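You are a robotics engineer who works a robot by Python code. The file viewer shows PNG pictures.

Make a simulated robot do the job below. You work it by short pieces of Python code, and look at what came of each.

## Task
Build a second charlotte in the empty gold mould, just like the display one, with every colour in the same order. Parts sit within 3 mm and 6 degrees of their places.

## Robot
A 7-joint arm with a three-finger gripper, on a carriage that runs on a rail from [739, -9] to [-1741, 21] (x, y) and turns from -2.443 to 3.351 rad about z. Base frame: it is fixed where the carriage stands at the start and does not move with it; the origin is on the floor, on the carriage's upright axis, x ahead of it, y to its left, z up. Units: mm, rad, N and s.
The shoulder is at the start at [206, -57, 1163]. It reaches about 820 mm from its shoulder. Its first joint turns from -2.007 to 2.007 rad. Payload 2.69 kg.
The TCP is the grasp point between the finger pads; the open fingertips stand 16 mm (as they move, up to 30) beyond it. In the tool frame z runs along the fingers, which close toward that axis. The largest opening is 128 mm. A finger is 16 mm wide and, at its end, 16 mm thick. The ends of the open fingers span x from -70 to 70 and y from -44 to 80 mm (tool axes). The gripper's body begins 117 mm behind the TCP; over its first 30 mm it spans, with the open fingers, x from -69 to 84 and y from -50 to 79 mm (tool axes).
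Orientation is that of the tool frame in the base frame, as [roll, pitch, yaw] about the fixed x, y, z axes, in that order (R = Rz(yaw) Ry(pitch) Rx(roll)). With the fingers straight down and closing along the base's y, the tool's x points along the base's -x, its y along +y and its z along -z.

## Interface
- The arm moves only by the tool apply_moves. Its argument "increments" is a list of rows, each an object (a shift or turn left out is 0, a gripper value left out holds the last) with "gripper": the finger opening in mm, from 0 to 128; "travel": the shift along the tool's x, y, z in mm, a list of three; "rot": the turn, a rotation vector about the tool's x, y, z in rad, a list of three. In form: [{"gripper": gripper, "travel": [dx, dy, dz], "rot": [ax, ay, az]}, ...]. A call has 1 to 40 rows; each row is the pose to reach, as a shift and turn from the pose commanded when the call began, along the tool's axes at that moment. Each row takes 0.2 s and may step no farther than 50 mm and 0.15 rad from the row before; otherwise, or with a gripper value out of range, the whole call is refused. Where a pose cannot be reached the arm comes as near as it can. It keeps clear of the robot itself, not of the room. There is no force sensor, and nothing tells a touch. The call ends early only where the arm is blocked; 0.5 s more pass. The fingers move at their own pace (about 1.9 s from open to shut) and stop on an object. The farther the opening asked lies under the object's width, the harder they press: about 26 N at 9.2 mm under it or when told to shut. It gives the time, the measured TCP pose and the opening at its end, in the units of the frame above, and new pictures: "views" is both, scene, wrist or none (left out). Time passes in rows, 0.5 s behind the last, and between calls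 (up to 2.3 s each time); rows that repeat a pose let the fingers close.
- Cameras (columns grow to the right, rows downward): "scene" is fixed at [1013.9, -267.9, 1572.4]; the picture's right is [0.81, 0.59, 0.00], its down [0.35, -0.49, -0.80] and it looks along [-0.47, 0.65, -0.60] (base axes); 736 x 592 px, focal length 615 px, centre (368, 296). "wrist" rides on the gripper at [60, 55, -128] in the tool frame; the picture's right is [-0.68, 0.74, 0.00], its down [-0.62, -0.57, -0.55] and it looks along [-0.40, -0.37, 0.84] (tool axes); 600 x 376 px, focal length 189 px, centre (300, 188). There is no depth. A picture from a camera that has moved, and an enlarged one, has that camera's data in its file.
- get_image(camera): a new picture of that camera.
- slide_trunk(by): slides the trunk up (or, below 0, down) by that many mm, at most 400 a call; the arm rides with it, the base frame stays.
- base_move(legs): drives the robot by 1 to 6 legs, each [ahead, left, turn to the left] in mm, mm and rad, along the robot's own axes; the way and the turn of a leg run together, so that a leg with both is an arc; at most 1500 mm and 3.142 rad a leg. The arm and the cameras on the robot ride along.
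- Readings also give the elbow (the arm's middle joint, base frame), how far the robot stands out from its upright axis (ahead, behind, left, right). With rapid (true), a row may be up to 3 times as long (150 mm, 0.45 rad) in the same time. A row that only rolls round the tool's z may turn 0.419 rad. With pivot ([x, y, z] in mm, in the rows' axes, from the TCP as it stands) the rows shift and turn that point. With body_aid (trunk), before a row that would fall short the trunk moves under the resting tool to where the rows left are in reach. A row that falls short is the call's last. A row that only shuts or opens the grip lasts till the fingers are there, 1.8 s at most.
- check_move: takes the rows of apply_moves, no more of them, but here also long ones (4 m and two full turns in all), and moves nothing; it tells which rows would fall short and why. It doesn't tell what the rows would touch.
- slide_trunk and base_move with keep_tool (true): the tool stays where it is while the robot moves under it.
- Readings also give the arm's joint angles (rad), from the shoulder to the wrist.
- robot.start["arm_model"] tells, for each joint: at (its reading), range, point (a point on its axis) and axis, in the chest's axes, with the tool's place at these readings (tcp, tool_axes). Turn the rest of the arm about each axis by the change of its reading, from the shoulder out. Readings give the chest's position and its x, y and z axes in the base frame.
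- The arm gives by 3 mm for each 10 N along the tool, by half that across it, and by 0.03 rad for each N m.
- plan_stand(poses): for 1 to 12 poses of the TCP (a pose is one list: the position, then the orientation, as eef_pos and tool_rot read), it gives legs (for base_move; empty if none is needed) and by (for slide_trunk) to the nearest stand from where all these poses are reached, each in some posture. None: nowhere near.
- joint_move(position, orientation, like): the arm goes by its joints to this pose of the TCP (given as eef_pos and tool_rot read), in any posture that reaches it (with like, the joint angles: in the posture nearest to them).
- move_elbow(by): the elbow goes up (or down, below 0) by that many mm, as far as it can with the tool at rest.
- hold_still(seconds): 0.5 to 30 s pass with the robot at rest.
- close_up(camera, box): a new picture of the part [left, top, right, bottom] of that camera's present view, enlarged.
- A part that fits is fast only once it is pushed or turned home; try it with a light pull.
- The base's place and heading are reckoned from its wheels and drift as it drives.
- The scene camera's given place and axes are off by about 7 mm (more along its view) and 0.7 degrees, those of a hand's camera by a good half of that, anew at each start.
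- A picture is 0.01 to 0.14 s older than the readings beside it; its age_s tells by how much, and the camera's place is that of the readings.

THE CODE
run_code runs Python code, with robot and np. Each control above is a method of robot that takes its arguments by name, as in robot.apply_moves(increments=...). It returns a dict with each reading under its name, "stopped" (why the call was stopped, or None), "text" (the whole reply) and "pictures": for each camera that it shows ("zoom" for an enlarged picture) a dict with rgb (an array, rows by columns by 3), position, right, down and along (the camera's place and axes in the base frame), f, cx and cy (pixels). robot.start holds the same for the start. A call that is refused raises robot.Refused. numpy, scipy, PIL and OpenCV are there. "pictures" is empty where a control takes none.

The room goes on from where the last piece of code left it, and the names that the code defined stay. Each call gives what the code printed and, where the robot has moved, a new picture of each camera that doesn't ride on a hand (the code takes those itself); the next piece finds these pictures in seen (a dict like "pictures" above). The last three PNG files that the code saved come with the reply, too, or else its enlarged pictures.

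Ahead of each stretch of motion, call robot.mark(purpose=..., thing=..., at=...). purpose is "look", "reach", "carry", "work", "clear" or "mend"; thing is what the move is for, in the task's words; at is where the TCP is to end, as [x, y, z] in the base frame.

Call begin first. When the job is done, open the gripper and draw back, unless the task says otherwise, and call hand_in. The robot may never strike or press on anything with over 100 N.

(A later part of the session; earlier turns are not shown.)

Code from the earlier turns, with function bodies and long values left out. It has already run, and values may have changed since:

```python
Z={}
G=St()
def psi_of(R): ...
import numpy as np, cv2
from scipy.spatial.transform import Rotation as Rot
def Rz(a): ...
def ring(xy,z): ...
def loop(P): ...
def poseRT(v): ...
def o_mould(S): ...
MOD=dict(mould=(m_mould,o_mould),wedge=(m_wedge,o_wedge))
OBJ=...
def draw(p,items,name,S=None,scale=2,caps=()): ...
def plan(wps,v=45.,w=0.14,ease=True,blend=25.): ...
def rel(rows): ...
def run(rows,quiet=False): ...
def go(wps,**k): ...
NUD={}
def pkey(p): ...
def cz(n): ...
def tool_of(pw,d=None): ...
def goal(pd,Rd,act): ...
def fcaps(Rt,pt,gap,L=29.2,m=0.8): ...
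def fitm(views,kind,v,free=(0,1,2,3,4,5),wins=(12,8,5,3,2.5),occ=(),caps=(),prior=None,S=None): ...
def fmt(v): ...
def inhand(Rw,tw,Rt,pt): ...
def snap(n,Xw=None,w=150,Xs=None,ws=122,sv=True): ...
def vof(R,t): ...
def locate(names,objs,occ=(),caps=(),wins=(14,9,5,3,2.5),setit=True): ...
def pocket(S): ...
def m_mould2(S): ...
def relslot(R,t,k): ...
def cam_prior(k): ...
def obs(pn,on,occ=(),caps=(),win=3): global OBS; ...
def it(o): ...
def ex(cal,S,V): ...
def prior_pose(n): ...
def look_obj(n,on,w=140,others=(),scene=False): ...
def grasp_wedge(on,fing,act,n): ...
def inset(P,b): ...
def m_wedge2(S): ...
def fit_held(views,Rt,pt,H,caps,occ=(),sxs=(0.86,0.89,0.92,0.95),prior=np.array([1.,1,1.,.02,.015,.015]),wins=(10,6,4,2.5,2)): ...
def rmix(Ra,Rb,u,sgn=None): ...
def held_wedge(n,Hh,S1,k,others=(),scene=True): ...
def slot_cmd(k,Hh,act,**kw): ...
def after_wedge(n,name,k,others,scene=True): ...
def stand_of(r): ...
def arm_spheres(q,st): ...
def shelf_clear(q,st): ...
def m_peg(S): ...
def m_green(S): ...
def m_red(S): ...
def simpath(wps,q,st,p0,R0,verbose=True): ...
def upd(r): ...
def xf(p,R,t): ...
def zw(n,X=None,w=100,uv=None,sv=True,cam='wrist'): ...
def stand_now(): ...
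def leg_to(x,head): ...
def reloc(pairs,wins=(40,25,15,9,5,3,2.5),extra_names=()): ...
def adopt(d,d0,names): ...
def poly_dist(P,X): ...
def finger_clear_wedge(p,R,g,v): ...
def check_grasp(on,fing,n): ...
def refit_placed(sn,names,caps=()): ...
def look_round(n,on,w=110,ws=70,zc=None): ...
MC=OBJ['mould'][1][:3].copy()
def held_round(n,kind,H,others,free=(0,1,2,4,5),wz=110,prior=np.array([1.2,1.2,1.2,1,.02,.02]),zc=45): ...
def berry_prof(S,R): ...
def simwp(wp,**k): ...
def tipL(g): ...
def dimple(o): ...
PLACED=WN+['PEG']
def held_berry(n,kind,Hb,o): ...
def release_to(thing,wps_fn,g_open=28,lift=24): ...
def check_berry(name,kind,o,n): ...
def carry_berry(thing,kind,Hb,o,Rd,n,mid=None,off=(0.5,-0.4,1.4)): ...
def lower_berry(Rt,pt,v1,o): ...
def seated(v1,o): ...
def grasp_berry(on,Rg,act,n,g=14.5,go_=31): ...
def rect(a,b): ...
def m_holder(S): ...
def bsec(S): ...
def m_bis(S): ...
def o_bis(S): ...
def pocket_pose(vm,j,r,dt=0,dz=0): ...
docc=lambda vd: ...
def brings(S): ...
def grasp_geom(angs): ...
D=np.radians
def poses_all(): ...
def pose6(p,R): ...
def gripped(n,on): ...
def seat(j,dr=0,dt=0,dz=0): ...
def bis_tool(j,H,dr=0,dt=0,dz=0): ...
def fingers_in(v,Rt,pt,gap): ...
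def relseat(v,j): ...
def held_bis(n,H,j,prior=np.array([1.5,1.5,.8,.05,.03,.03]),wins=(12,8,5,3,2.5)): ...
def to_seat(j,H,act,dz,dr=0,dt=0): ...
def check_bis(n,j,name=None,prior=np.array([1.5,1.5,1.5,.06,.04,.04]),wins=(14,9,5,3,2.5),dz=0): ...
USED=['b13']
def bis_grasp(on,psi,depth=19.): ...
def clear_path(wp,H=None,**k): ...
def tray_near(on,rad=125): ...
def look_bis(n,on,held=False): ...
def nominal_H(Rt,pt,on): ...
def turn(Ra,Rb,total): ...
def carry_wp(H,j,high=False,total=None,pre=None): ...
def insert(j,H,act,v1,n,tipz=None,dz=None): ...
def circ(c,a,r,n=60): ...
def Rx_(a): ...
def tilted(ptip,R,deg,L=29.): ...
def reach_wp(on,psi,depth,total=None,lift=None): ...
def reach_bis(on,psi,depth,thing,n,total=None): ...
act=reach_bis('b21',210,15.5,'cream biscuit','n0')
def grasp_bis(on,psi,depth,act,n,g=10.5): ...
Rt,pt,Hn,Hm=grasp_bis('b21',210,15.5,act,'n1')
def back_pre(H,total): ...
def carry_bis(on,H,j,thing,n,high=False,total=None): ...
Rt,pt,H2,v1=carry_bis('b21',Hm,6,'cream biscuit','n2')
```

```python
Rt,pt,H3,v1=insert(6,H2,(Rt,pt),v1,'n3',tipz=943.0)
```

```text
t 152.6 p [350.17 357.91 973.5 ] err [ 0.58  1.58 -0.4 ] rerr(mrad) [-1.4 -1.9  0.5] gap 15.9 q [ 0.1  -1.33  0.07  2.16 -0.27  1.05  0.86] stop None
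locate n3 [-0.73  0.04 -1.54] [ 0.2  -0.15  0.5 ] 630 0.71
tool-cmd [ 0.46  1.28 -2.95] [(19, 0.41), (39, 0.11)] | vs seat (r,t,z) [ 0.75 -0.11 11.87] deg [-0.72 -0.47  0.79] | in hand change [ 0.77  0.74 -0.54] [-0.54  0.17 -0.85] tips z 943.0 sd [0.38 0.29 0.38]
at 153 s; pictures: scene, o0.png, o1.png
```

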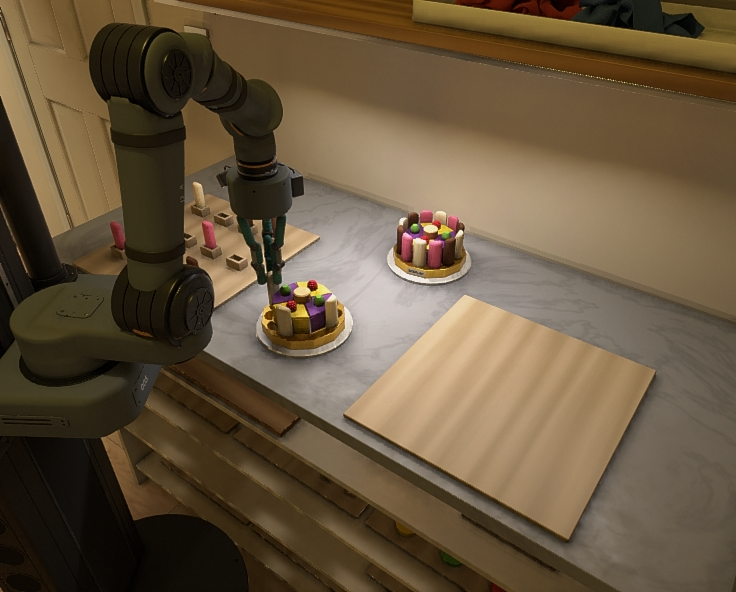

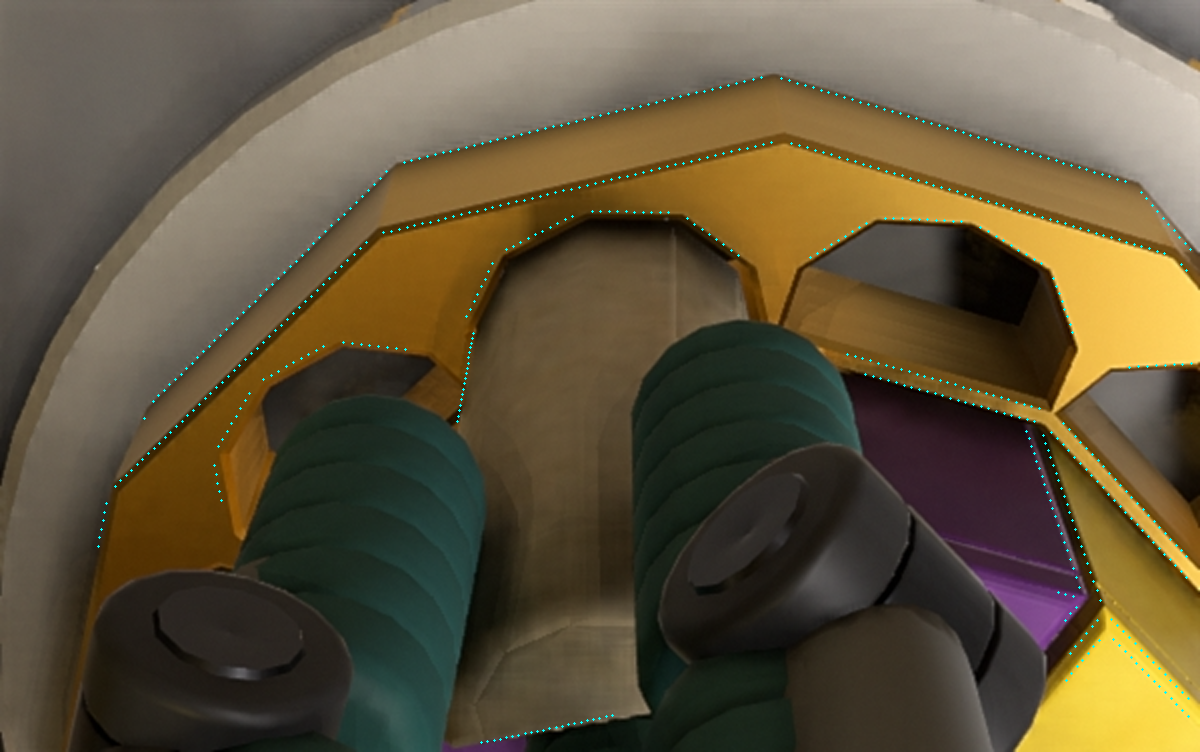

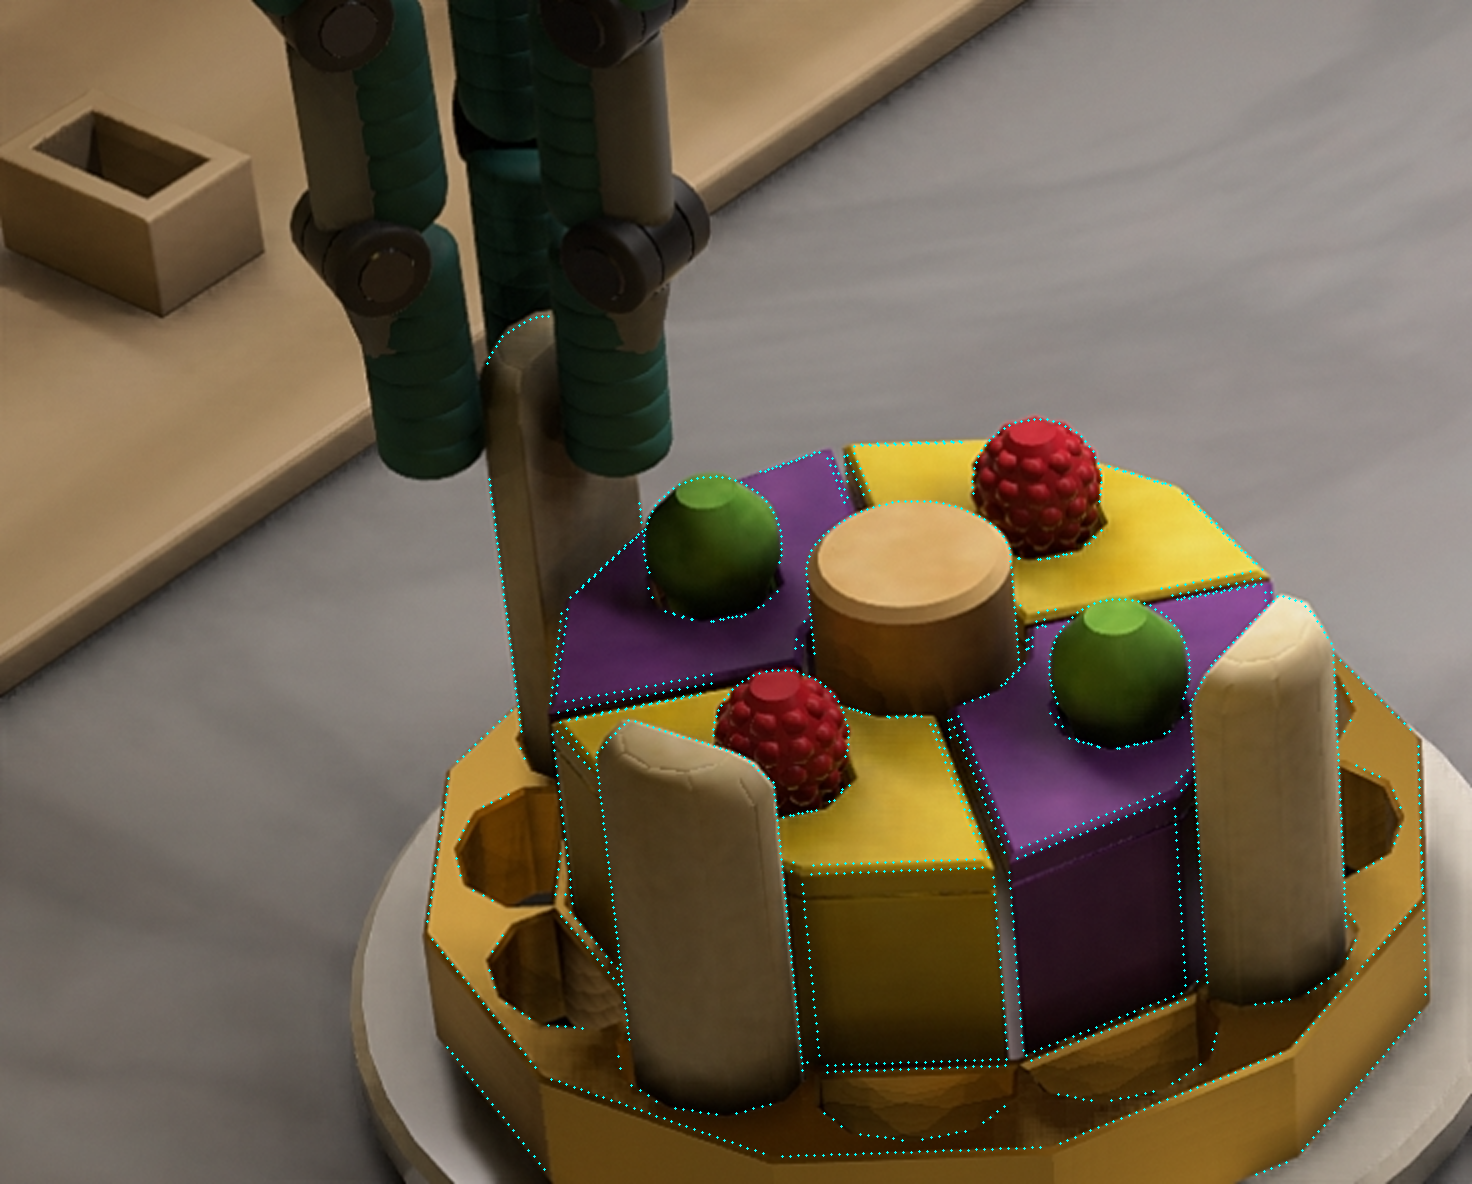

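```python
robot.mark(purpose='clear',thing='cream biscuit',at=[float(x) for x in G.cp+[0,0,20]])
run([(G.cp,G.cR,20.5)])
Rt,pt,v1=check_bis('n4',6,'B6')
```

```text
t 153.1 p [348.47 357.31 971.8 ] err [-1.12  0.98 -2.1 ] rerr(mrad) [-1.4 -1.9  0.5] gap 20.5 q [ 0.1  -1.34  0.07  2.17 -0.27  1.05  0.87] stop None
locate n4 [-0.7   0.37 -0.82] [ 0.13 -0.6   0.48] 575 0.73
[(59, 0.18), (47, 0.23)] | vs seat (r,t,z) [ 0.73 -0.45 -0.3 ] deg [-0.21 -0.49  0.42] tips z 942.9 sd [0.41 0.25 0.16]
at 153 s; pictures: scene, o0.png, o1.png
```

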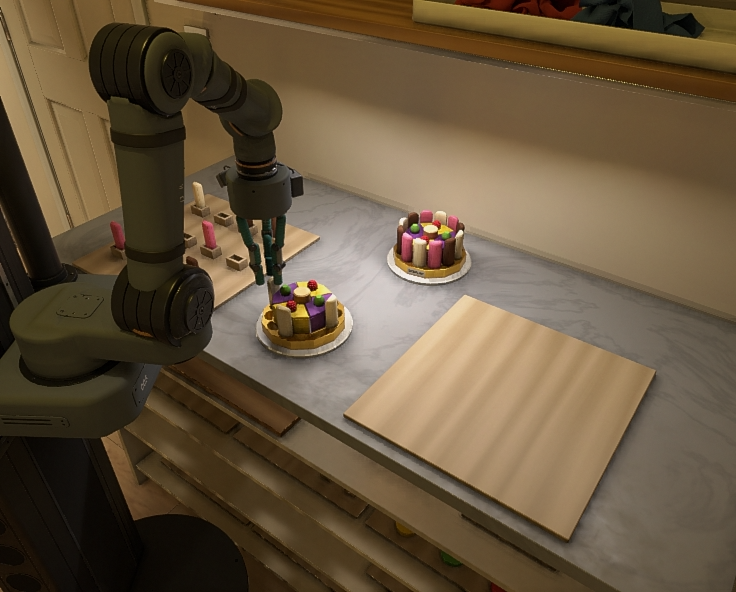

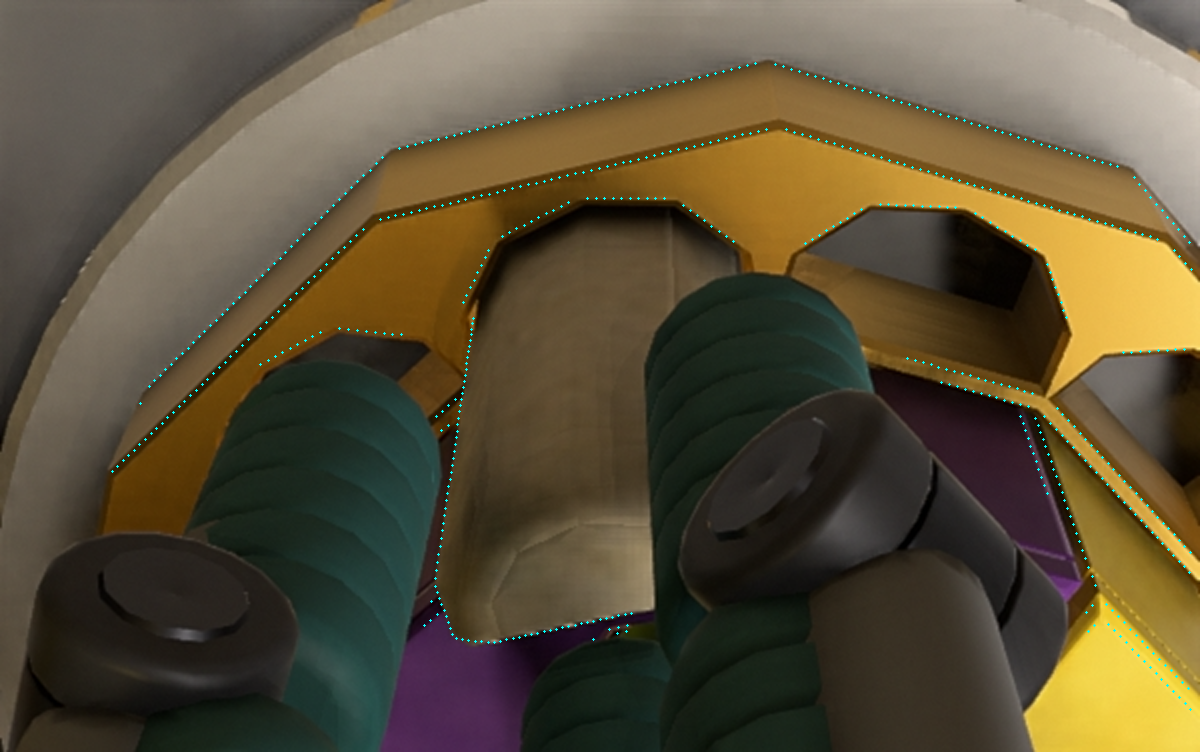

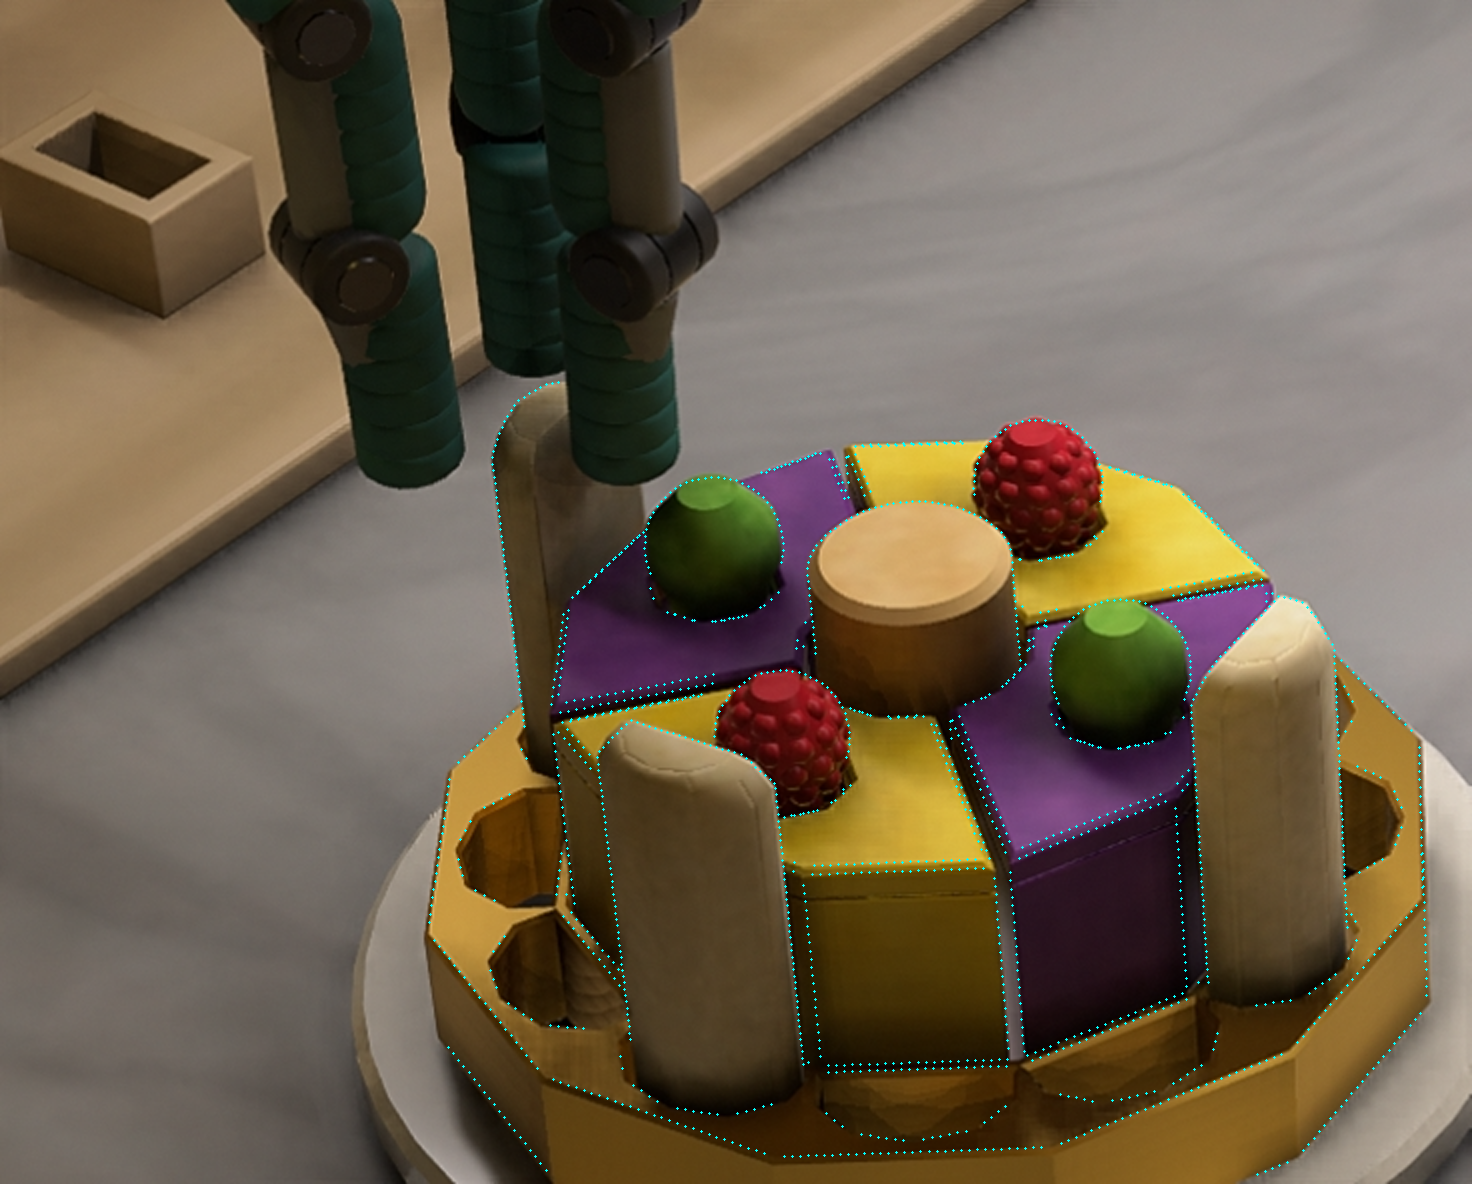

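```python
act=reach_bis('b20',210,15.0,'cream biscuit','p0')
```

```text
sim: shelf 33 err 0.0 q [-0.93 -0.9   0.73  1.04 -0.56  1.51 -0.09]
t 156.7 p [-51.7  533.06 984.  ] err [ 0.45 -0.68 -1.64] rerr(mrad) [ 1.4 -2.1  0.8] gap 28.3 q [-0.94 -0.89  0.72  1.06 -0.56  1.49 -0.09] stop None
shelf now 34
locate p0 [-1.32 -0.99 -0.26] [-0.7   0.38 -0.24] 209 0.19
tool-cmd [ 1.21  0.62 -1.89] [-2.58 -1.15  0.25] | biscuit shift [ 0.01 -0.04  0.  ] [-89.8   0.    0. ] [(78, 0.09)]
at 157 s; pictures: scene, o0.png
```

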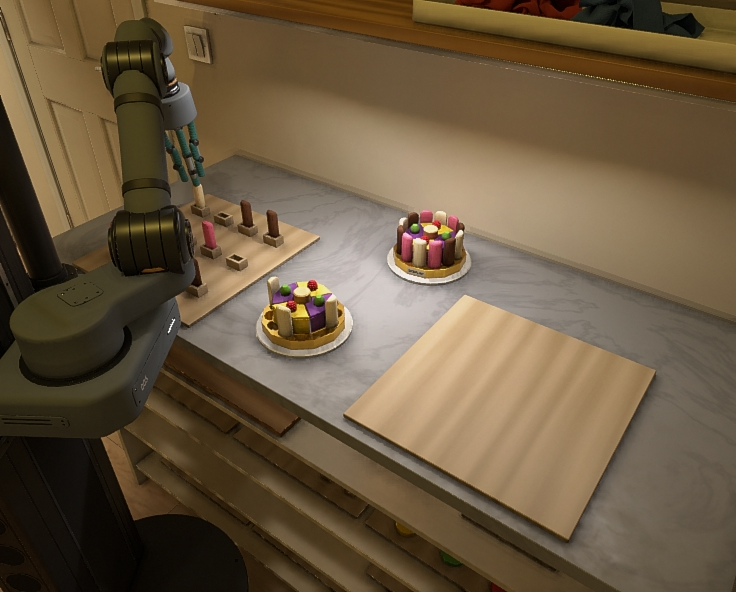

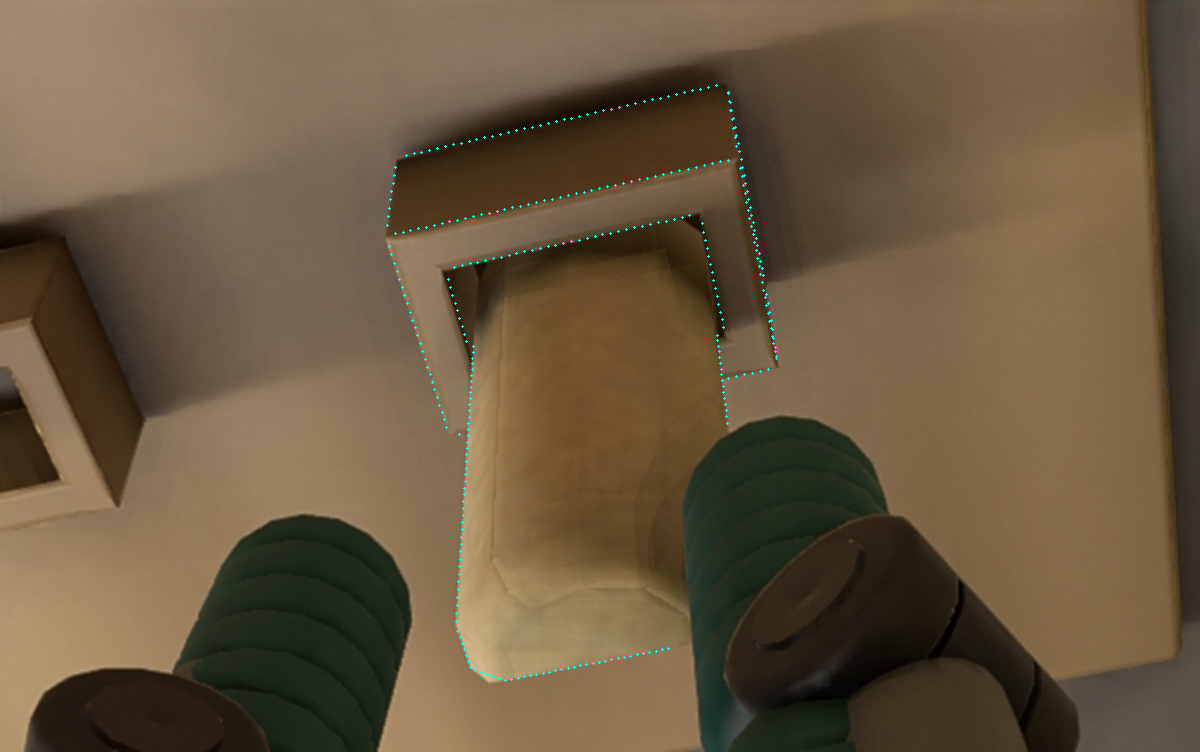

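```python
Rt,pt,Hn,Hm=grasp_bis('b20',210,15.0,act,'p1')
```

```text
sim: shelf 17 err 0.0 q [-1.06 -0.67  0.84  0.91 -0.5   1.66 -0.29]
t 163.1 p [-53.6  535.06 960.  ] err [-0.27 -2.55 -1.97] rerr(mrad) [ 1.2  0.4 -1.3] gap 15.3 q [-1.04 -0.69  0.84  0.93 -0.5   1.65 -0.27] stop None
locate p1 [-1.34 -0.84 -0.64] [-0.4   0.5   0.02] 119 0.35
tool-cmd [-0.51 -1.33 -2.35] [-1.2   1.29 -0.83] | biscuit shift [-0.52 -0.32 -0.03] [-89.5   1.   -0.3] [(9, 0.27)]
[[16.4, -14.6, 62.1], [16.6, 12.5, 61.9], [-6.9, -0.9, 61.7]] gap 15.3
nominal [-1.42 -0.82 89.72] measured [-2.02 -2.8  89.75] [ 0.8  -0.54 -0.42]
at 163 s; pictures: scene, o0.png
```

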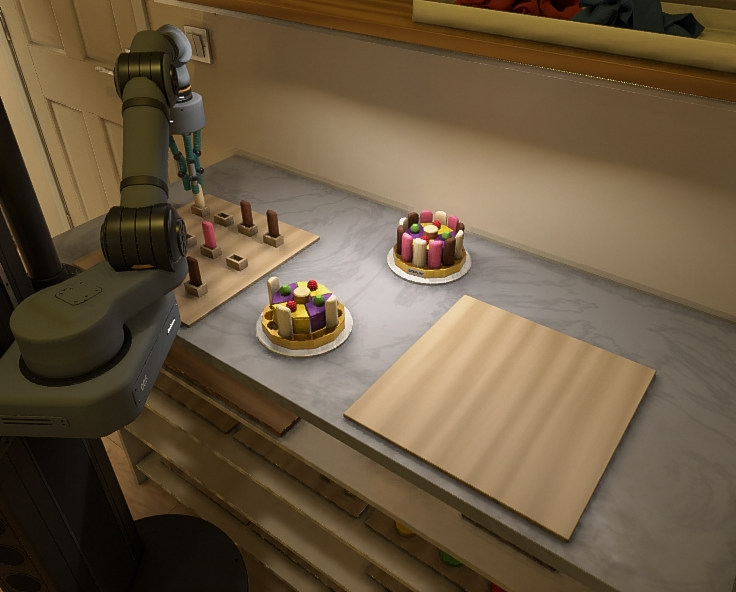

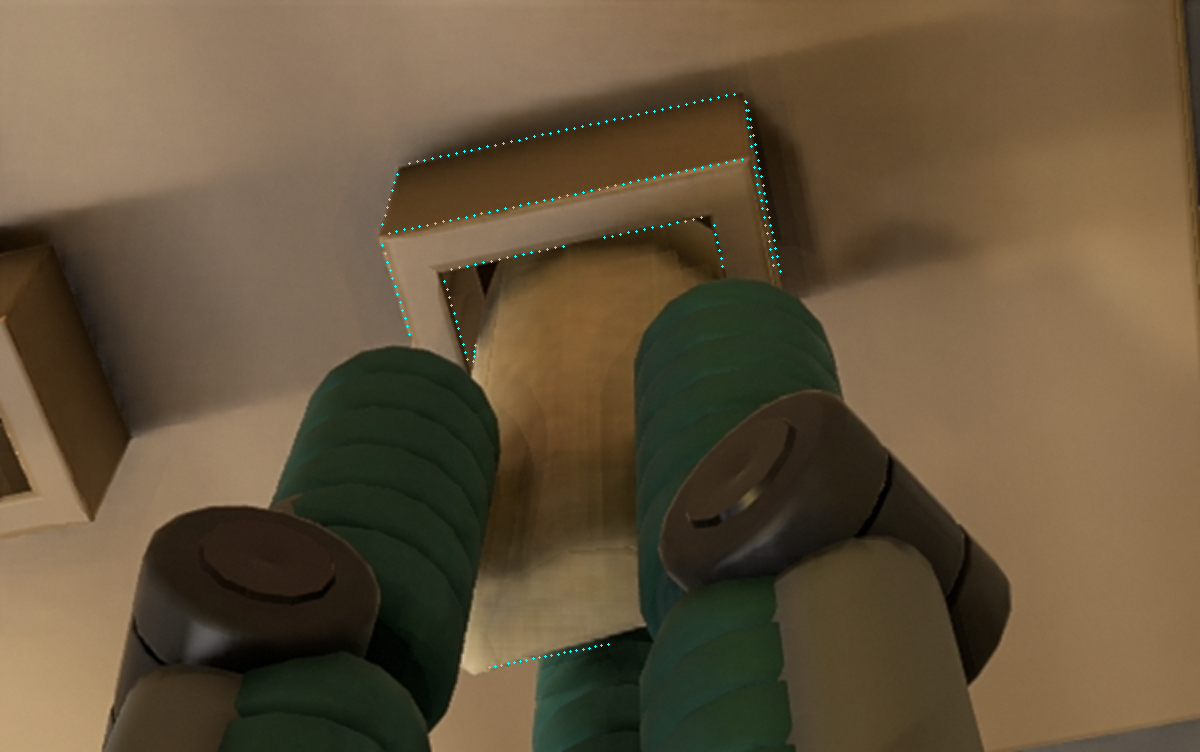

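```python
Hb=(Hn[0],(Hn[1]+Hm[1])/2)
Rt,pt,H2,v1=carry_bis('b20',Hb,3,'cream biscuit','p2',total=D(-171.6))
```

```text
sim: shelf 17 err 0.0 q [-0.08 -0.91  0.19  1.93 -0.33  1.2   2.13]
29 rows: [-53, 540, 875] [-53, 541, 882] [-53, 540, 893] [-50, 529, 915] [-43, 514, 938] [-30, 502, 949] [-18, 489, 960] [6, 486, 961] [30, 483, 961] [54, 480, 962] [78, 477, 962] [102, 474, 962] [125, 471, 962] [149, 468, 962] [172, 464, 962] [196, 461, 962] [219, 457, 962] [241, 454, 961] [264, 450, 960] [286, 447, 960] [309, 443, 959] [331, 440, 959] [353, 437, 958] [375, 434, 958] [397, 431, 957] [403, 431, 943] [403, 431, 923] [403, 430, 905] [403, 430, 898]
t 169.3 p [404.44 430.04 987.2 ] err [ 1.22 -2.3  -0.97] rerr(mrad) [ 0.3 -6.9 -0.2] gap 16.0 q [-0.05 -0.94  0.19  1.93 -0.34  1.2   2.15] stop None
locate p2 [ 0.79 -1.24 -0.3 ] [0.27 0.26 0.15] 659 0.73
tool-cmd [-0.08 -2.96 -0.29] [(61, 1.18), (55, 0.67)] | vs seat (r,t,z) [-2.55  0.54 27.26] deg [ 0.48 -0.02 -5.04] | in hand change [-0.05 -1.07 -0.06] [0.95 0.44 5.01] tips z 959.9 sd [0.15 0.17 0.4 ]
at 169 s; pictures: scene, o0.png, o1.png
```

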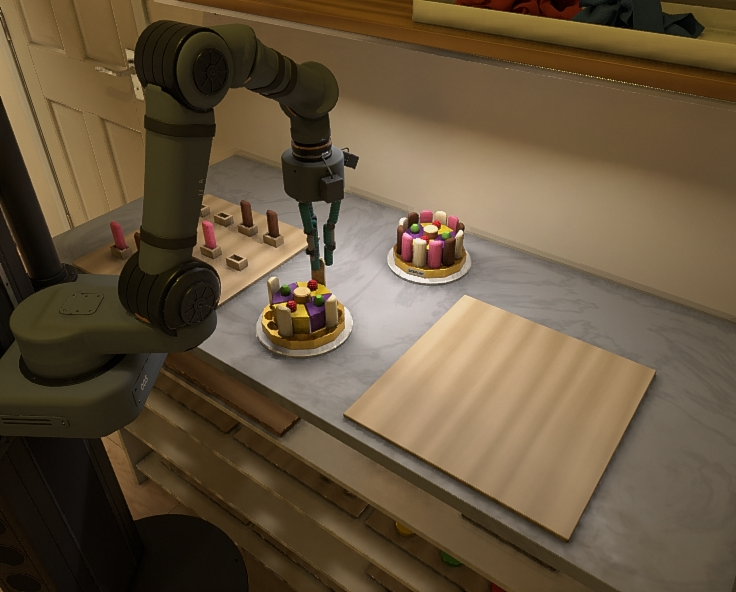

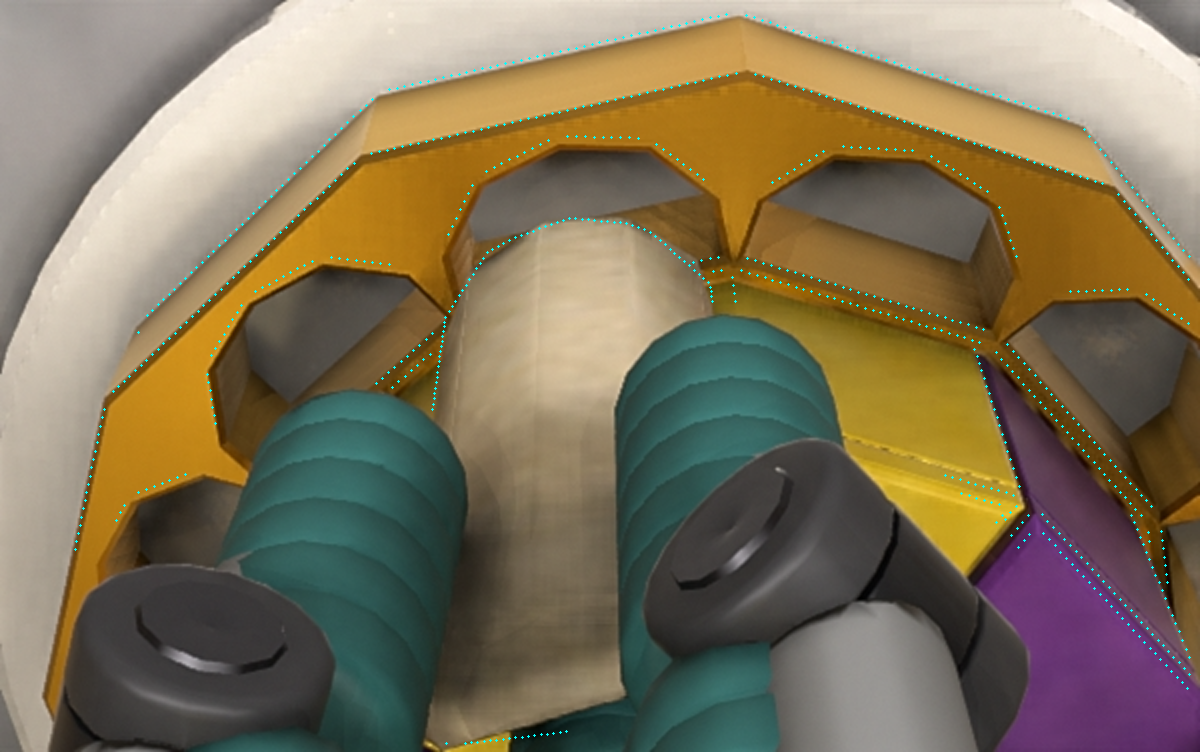

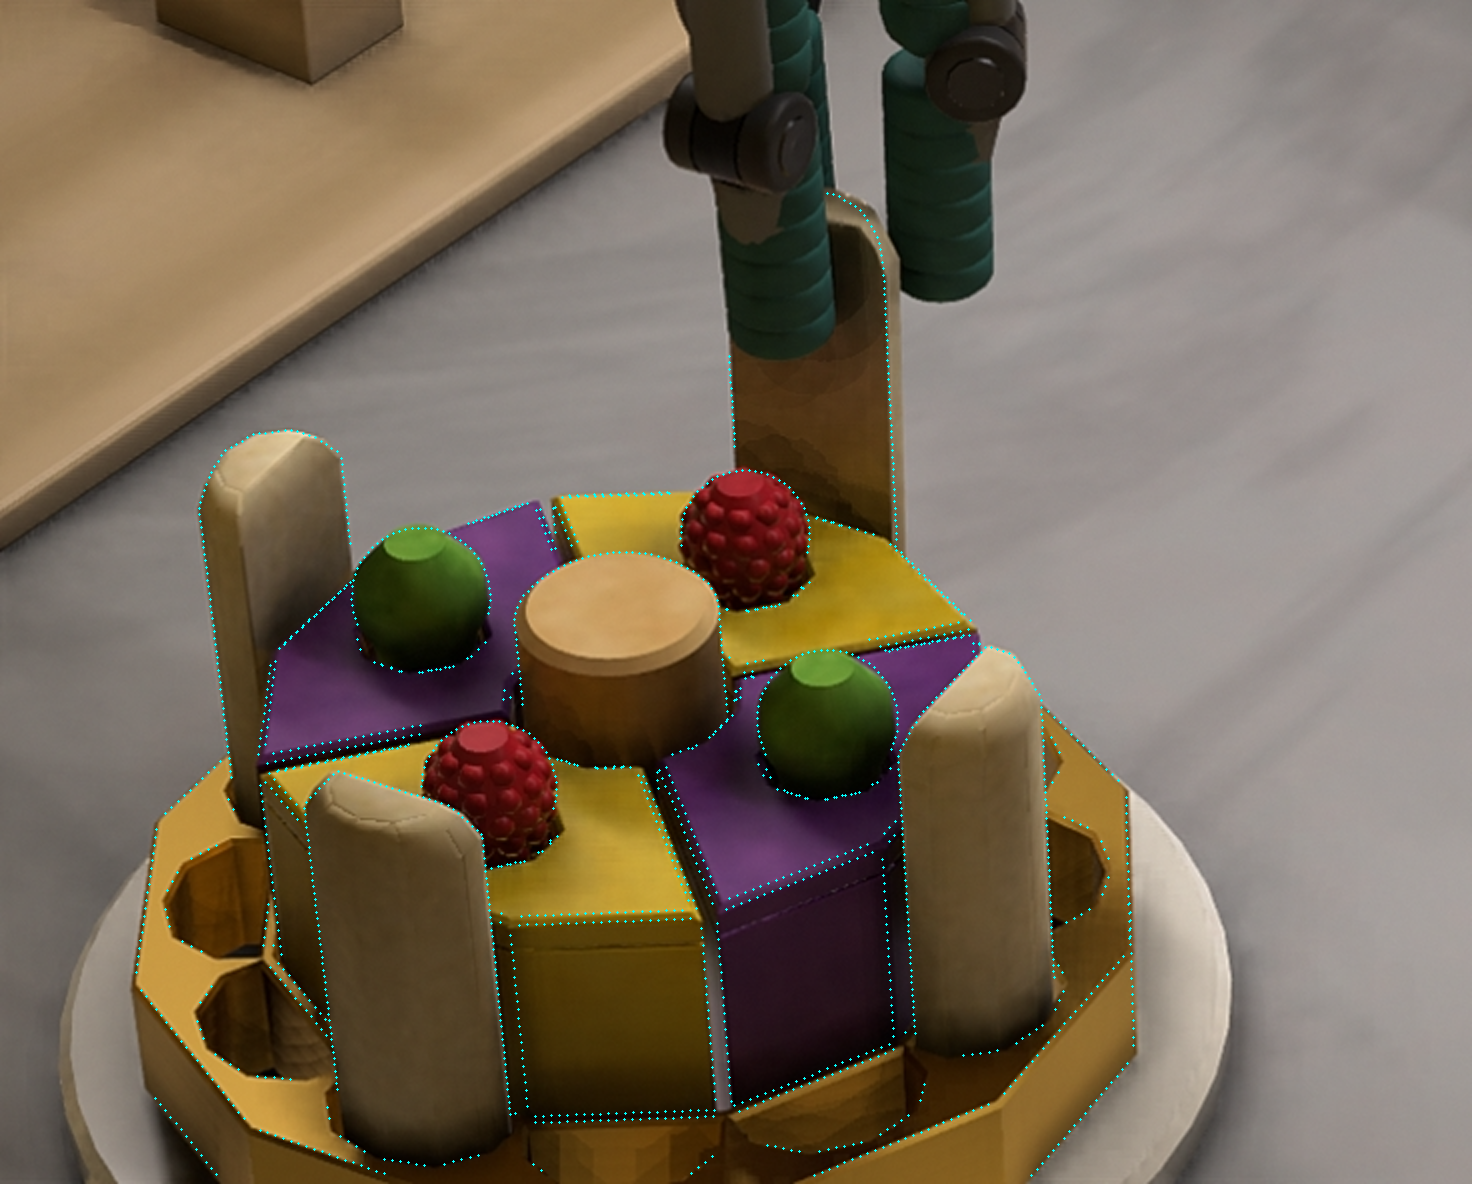

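```python
def m_pockets(S):
    P=np.array(loop(ring(pocket(S),S['mh'])))[[0,1,2,3,4,5]]
    return np.concatenate([P@Rz(k*np.pi/6).T for k in range(12)])
print(MOD['mould'],MOD['bis'])
n='p2';key=pkey(Z[n]);d_all=NUD[key].copy()
for objs in (['mould'],[o for o in PLACED]):
    for wins in ((14,9,5,3,2.5),(14,9,6)):
        NUD[key]=cam_prior(key);Rt_,pt_=tool_of(Z[n],NUD[key]);caps=fcaps(Rt_,pt_,G.gap,m=2)
        Rt_,pt_=locate([n,n+'z'],objs,occ=[('bis',*poseRT(v1))]+[it(o) for o in ['mould']+PLACED if o not in objs],caps=caps,wins=wins);print(pt_)
NUD[key]=d_all
draw(cz(n),[('bis',*poseRT(v1))]+[it(o) for o in ['mould']+PLACED],'o0.png',caps=caps)
```

```text
(<function m_mould2 at 0x7f7a679fdbc0>, <function o_mould at 0x7f7a679d36a0>) (<function m_bis at 0x7f7a67aa2980>, <function o_bis at 0x7f7a67aa2a20>)
locate p2 [ 0.6  -1.21 -0.19] [ 0.17 -0.08  0.17] 516 0.68
[402.99 429.39 988.  ]
locate p2 [ 0.64 -1.12 -0.37] [ 0.17 -0.28  0.3 ] 560 0.97
[403.07 429.48 987.81]
locate p2 [ 0.42 -0.29 -0.21] [-0.04 -0.17 -0.1 ] 142 0.47
[402.8  430.29 987.99]
locate p2 [ 0.34 -0.19 -0.13] [-0.02 -0.14 -0.02] 152 0.79
[402.72 430.39 988.07]
at 169 s; pictures: o0.png
```

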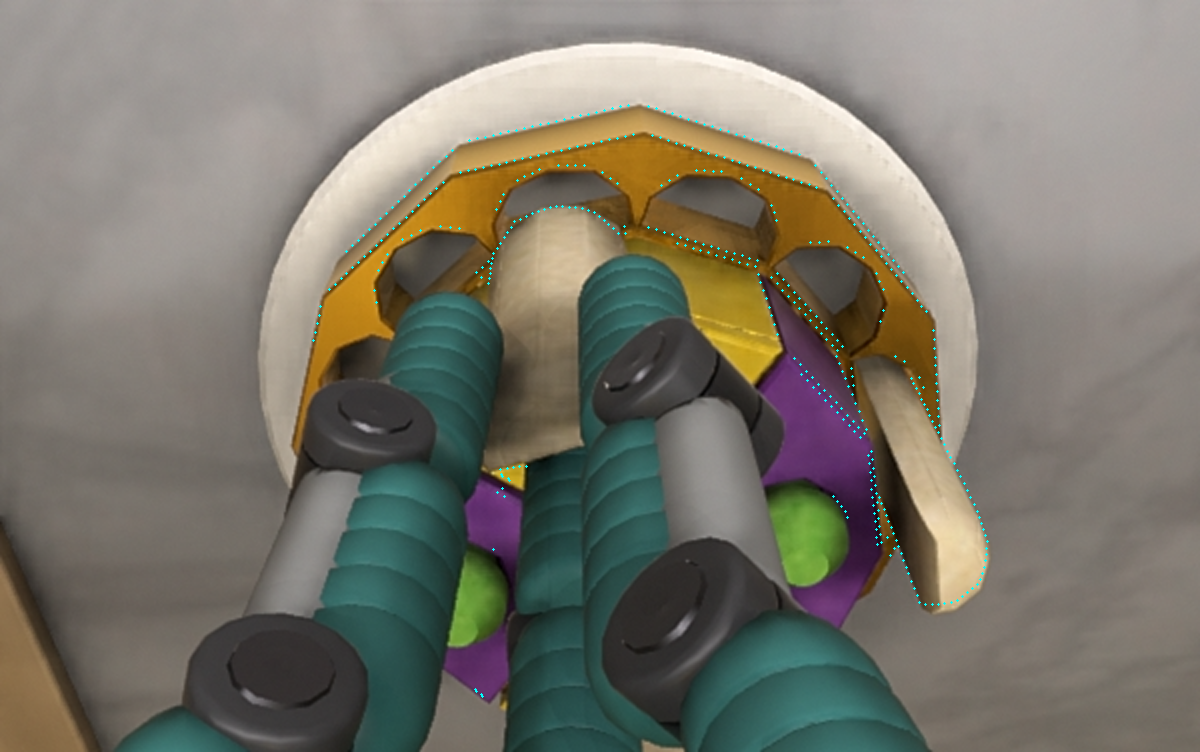

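```python
def m_mouldw(S):
    E=m_mould2(S);r=np.linalg.norm(E[:,:,:2],axis=2);top=(np.abs(E[:,:,2]-S['mh'])<.01).all(1)
    return E[~(top&((r>72).all(1)|(r<56).all(1)))]
MOD['mouldw']=(m_mouldw,o_mould);OBJ['mouldw']=('mouldw',OBJ['mould'][1])
def fit_held_bis(n,H,j,prior=np.array([1.2,1.2,.6,.02,.02,.02]),wins=(9,6,4,3,2.5),scene=True):
    Rt,pt=prior_pose(n);caps=fcaps(Rt,pt,G.gap,m=2)
    Rt,pt=locate([n,n+'z'],['mouldw']+PLACED,occ=[('bis',Rt@H[0],pt+Rt@H[1])],caps=caps);caps=fcaps(Rt,pt,G.gap)
    occ=[it(o) for o in ['mould']+PLACED];views=[cz(n+'z'),cz(n+'s')]
    v1,e=fitm(views if scene else views[:1],'bis',vof(Rt@H[0],pt+Rt@H[1]),caps=caps,occ=occ,wins=wins,prior=prior)
    H2=inhand(*poseRT(v1),Rt,pt);a,b=relseat(v1,j)
    print('tool-cmd',pt-G.cp,e,'| vs seat (r,t,z)',a,'deg',b,'| in hand',H2[1],'change',H2[1]-H[1],np.degrees(Rot.from_matrix(H2[0]@H[0].T).as_rotvec()),'tips z',round(pt[2]-tipL(G.gap),1),'sd',G.sd[:3])
    for i,p in enumerate(views): draw(p,[('bis',*poseRT(v1))]+occ,'o%d.png'%i,caps=caps)
    return Rt,pt,H2,v1
Rt,pt,H2,v1=fit_held_bis('p2',Hm,3,scene=False,wins=(14,9,6,4,3,2.5))
```

```text
locate p2 [ 0.61 -0.75 -0.9 ] [-0.78 -0.29  0.26] 470 0.84
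tool-cmd [-0.19 -2.6  -0.8 ] [(62, 0.56)] | vs seat (r,t,z) [-2.26  1.14 26.74] deg [0.4  0.7  1.36] | in hand [-1.46 -3.38 89.67] change [ 0.56 -0.58 -0.08] [ 0.42  0.42 -0.96] tips z 959.4 sd [0.18 0.21 0.56]
at 169 s; pictures: o0.png, o1.png
```

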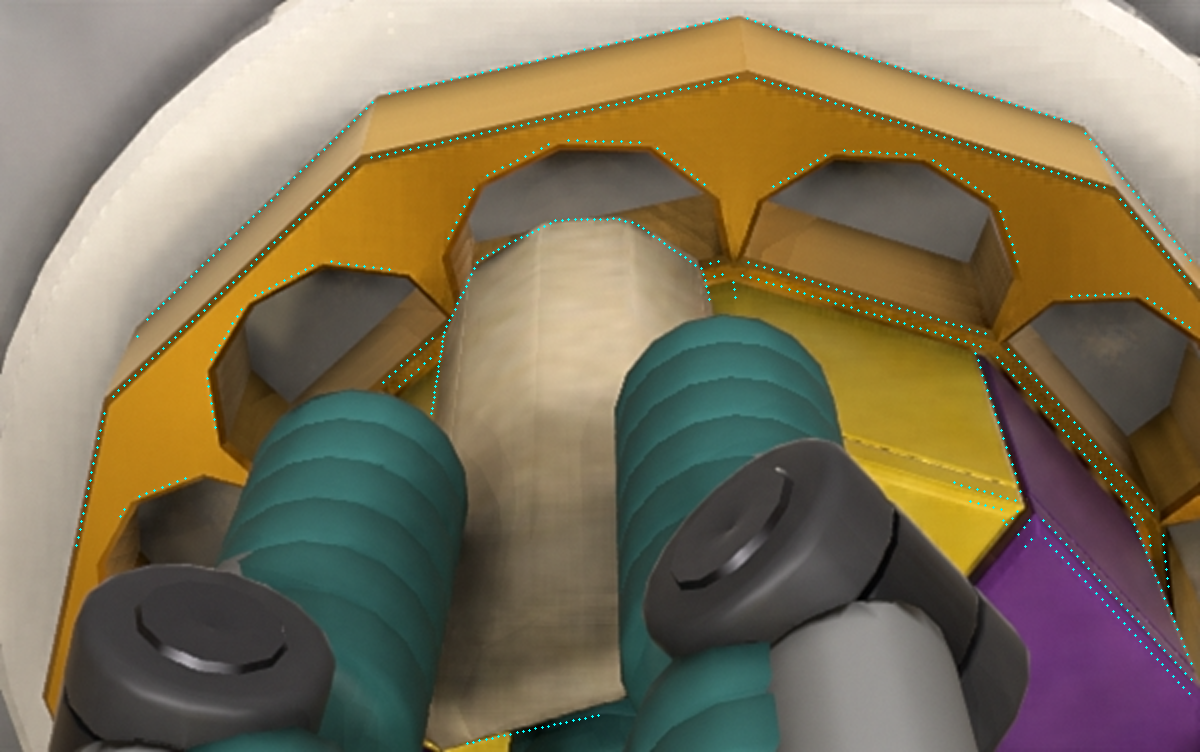

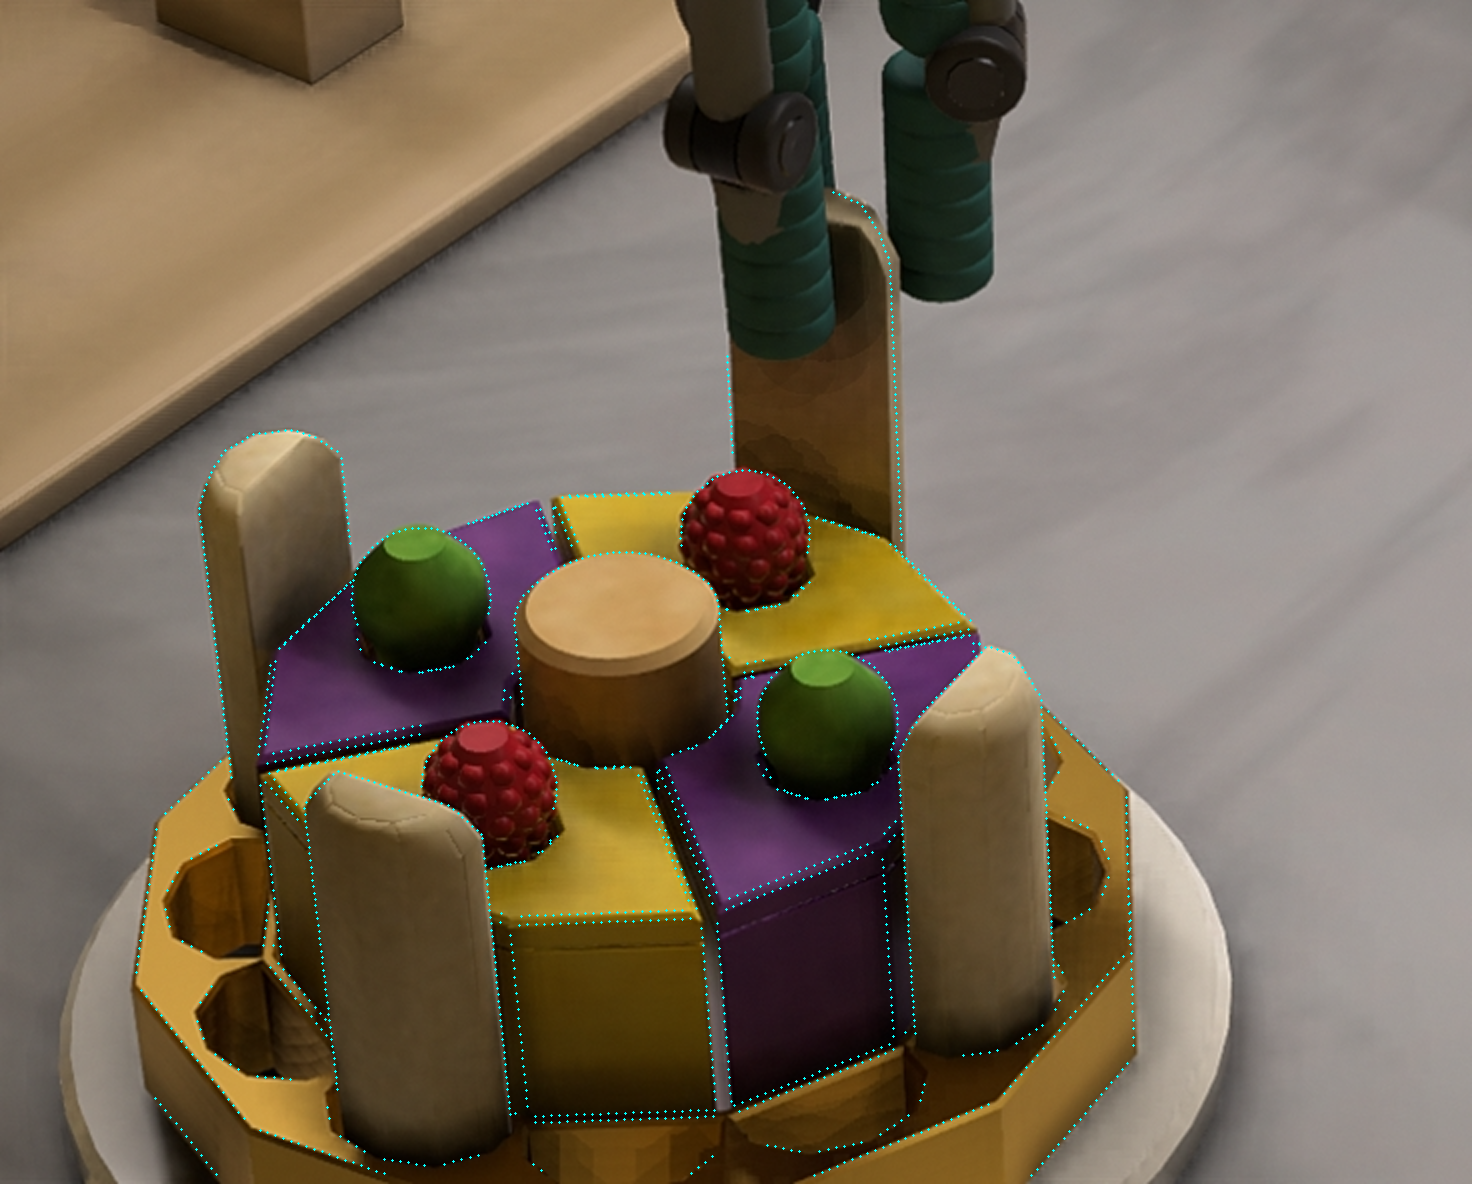

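```python
def held_bis(n,H,j,**k):
    Xb=G.p+G.R@H[1]
    snap(n,np.r_[(MC[:2]+Xb[:2])/2,905+max(0,Xb[2]-900)/2],200,Xs=np.r_[(MC[:2]+Xb[:2])/2,925+max(0,Xb[2]-900)/2],ws=122,sv=False);zw(n+'z',Xb+[0,0,36],100,sv=False)
    return fit_held_bis(n,H,j,**k)
def insert(j,H,act,v1,n,tipz=None,dz=None,dr=0):
    if dz is None: dz=relseat(v1,j)[0][2]-((act[1][2]-tipL(G.gap))-tipz)
    pa,Ra=to_seat(j,H,act,22,dr);pc,Rc=to_seat(j,H,act,dz,dr)
    go([(pa,Ra,None,4),(pc,Rc,None,7)])
    return held_bis(n,H,j,prior=np.array([.8,.8,.5,.02,.015,.015]),wins=(7,5,3,2.5))
Rt,pt,H3,v1=insert(3,H2,(Rt,pt),v1,'p3',tipz=943.0,dr=-0.2)
```

```text
t 170.4 p [403.44 430.93 970.5 ] err [-0.21 -2.41 -1.31] rerr(mrad) [ 1.2 -3.6  0.4] gap 16.0 q [-0.04 -0.95  0.21  1.98 -0.31  1.09  2.21] stop None
locate p3 [ 0.64 -0.33 -0.98] [-0.92 -0.19  0.18] 424 0.65
tool-cmd [-0.83 -3.22 -2.58] [(14, 0.14), (34, 0.59)] | vs seat (r,t,z) [-1.76  0.71  7.78] deg [-0.54  0.26 -0.2 ] | in hand [-2.5  -3.69 90.46] change [-1.04 -0.32  0.79] [-0.47 -0.56  0.29] tips z 941.3 sd [0.24 0.47 0.27]
at 170 s; pictures: scene, o0.png, o1.png
```

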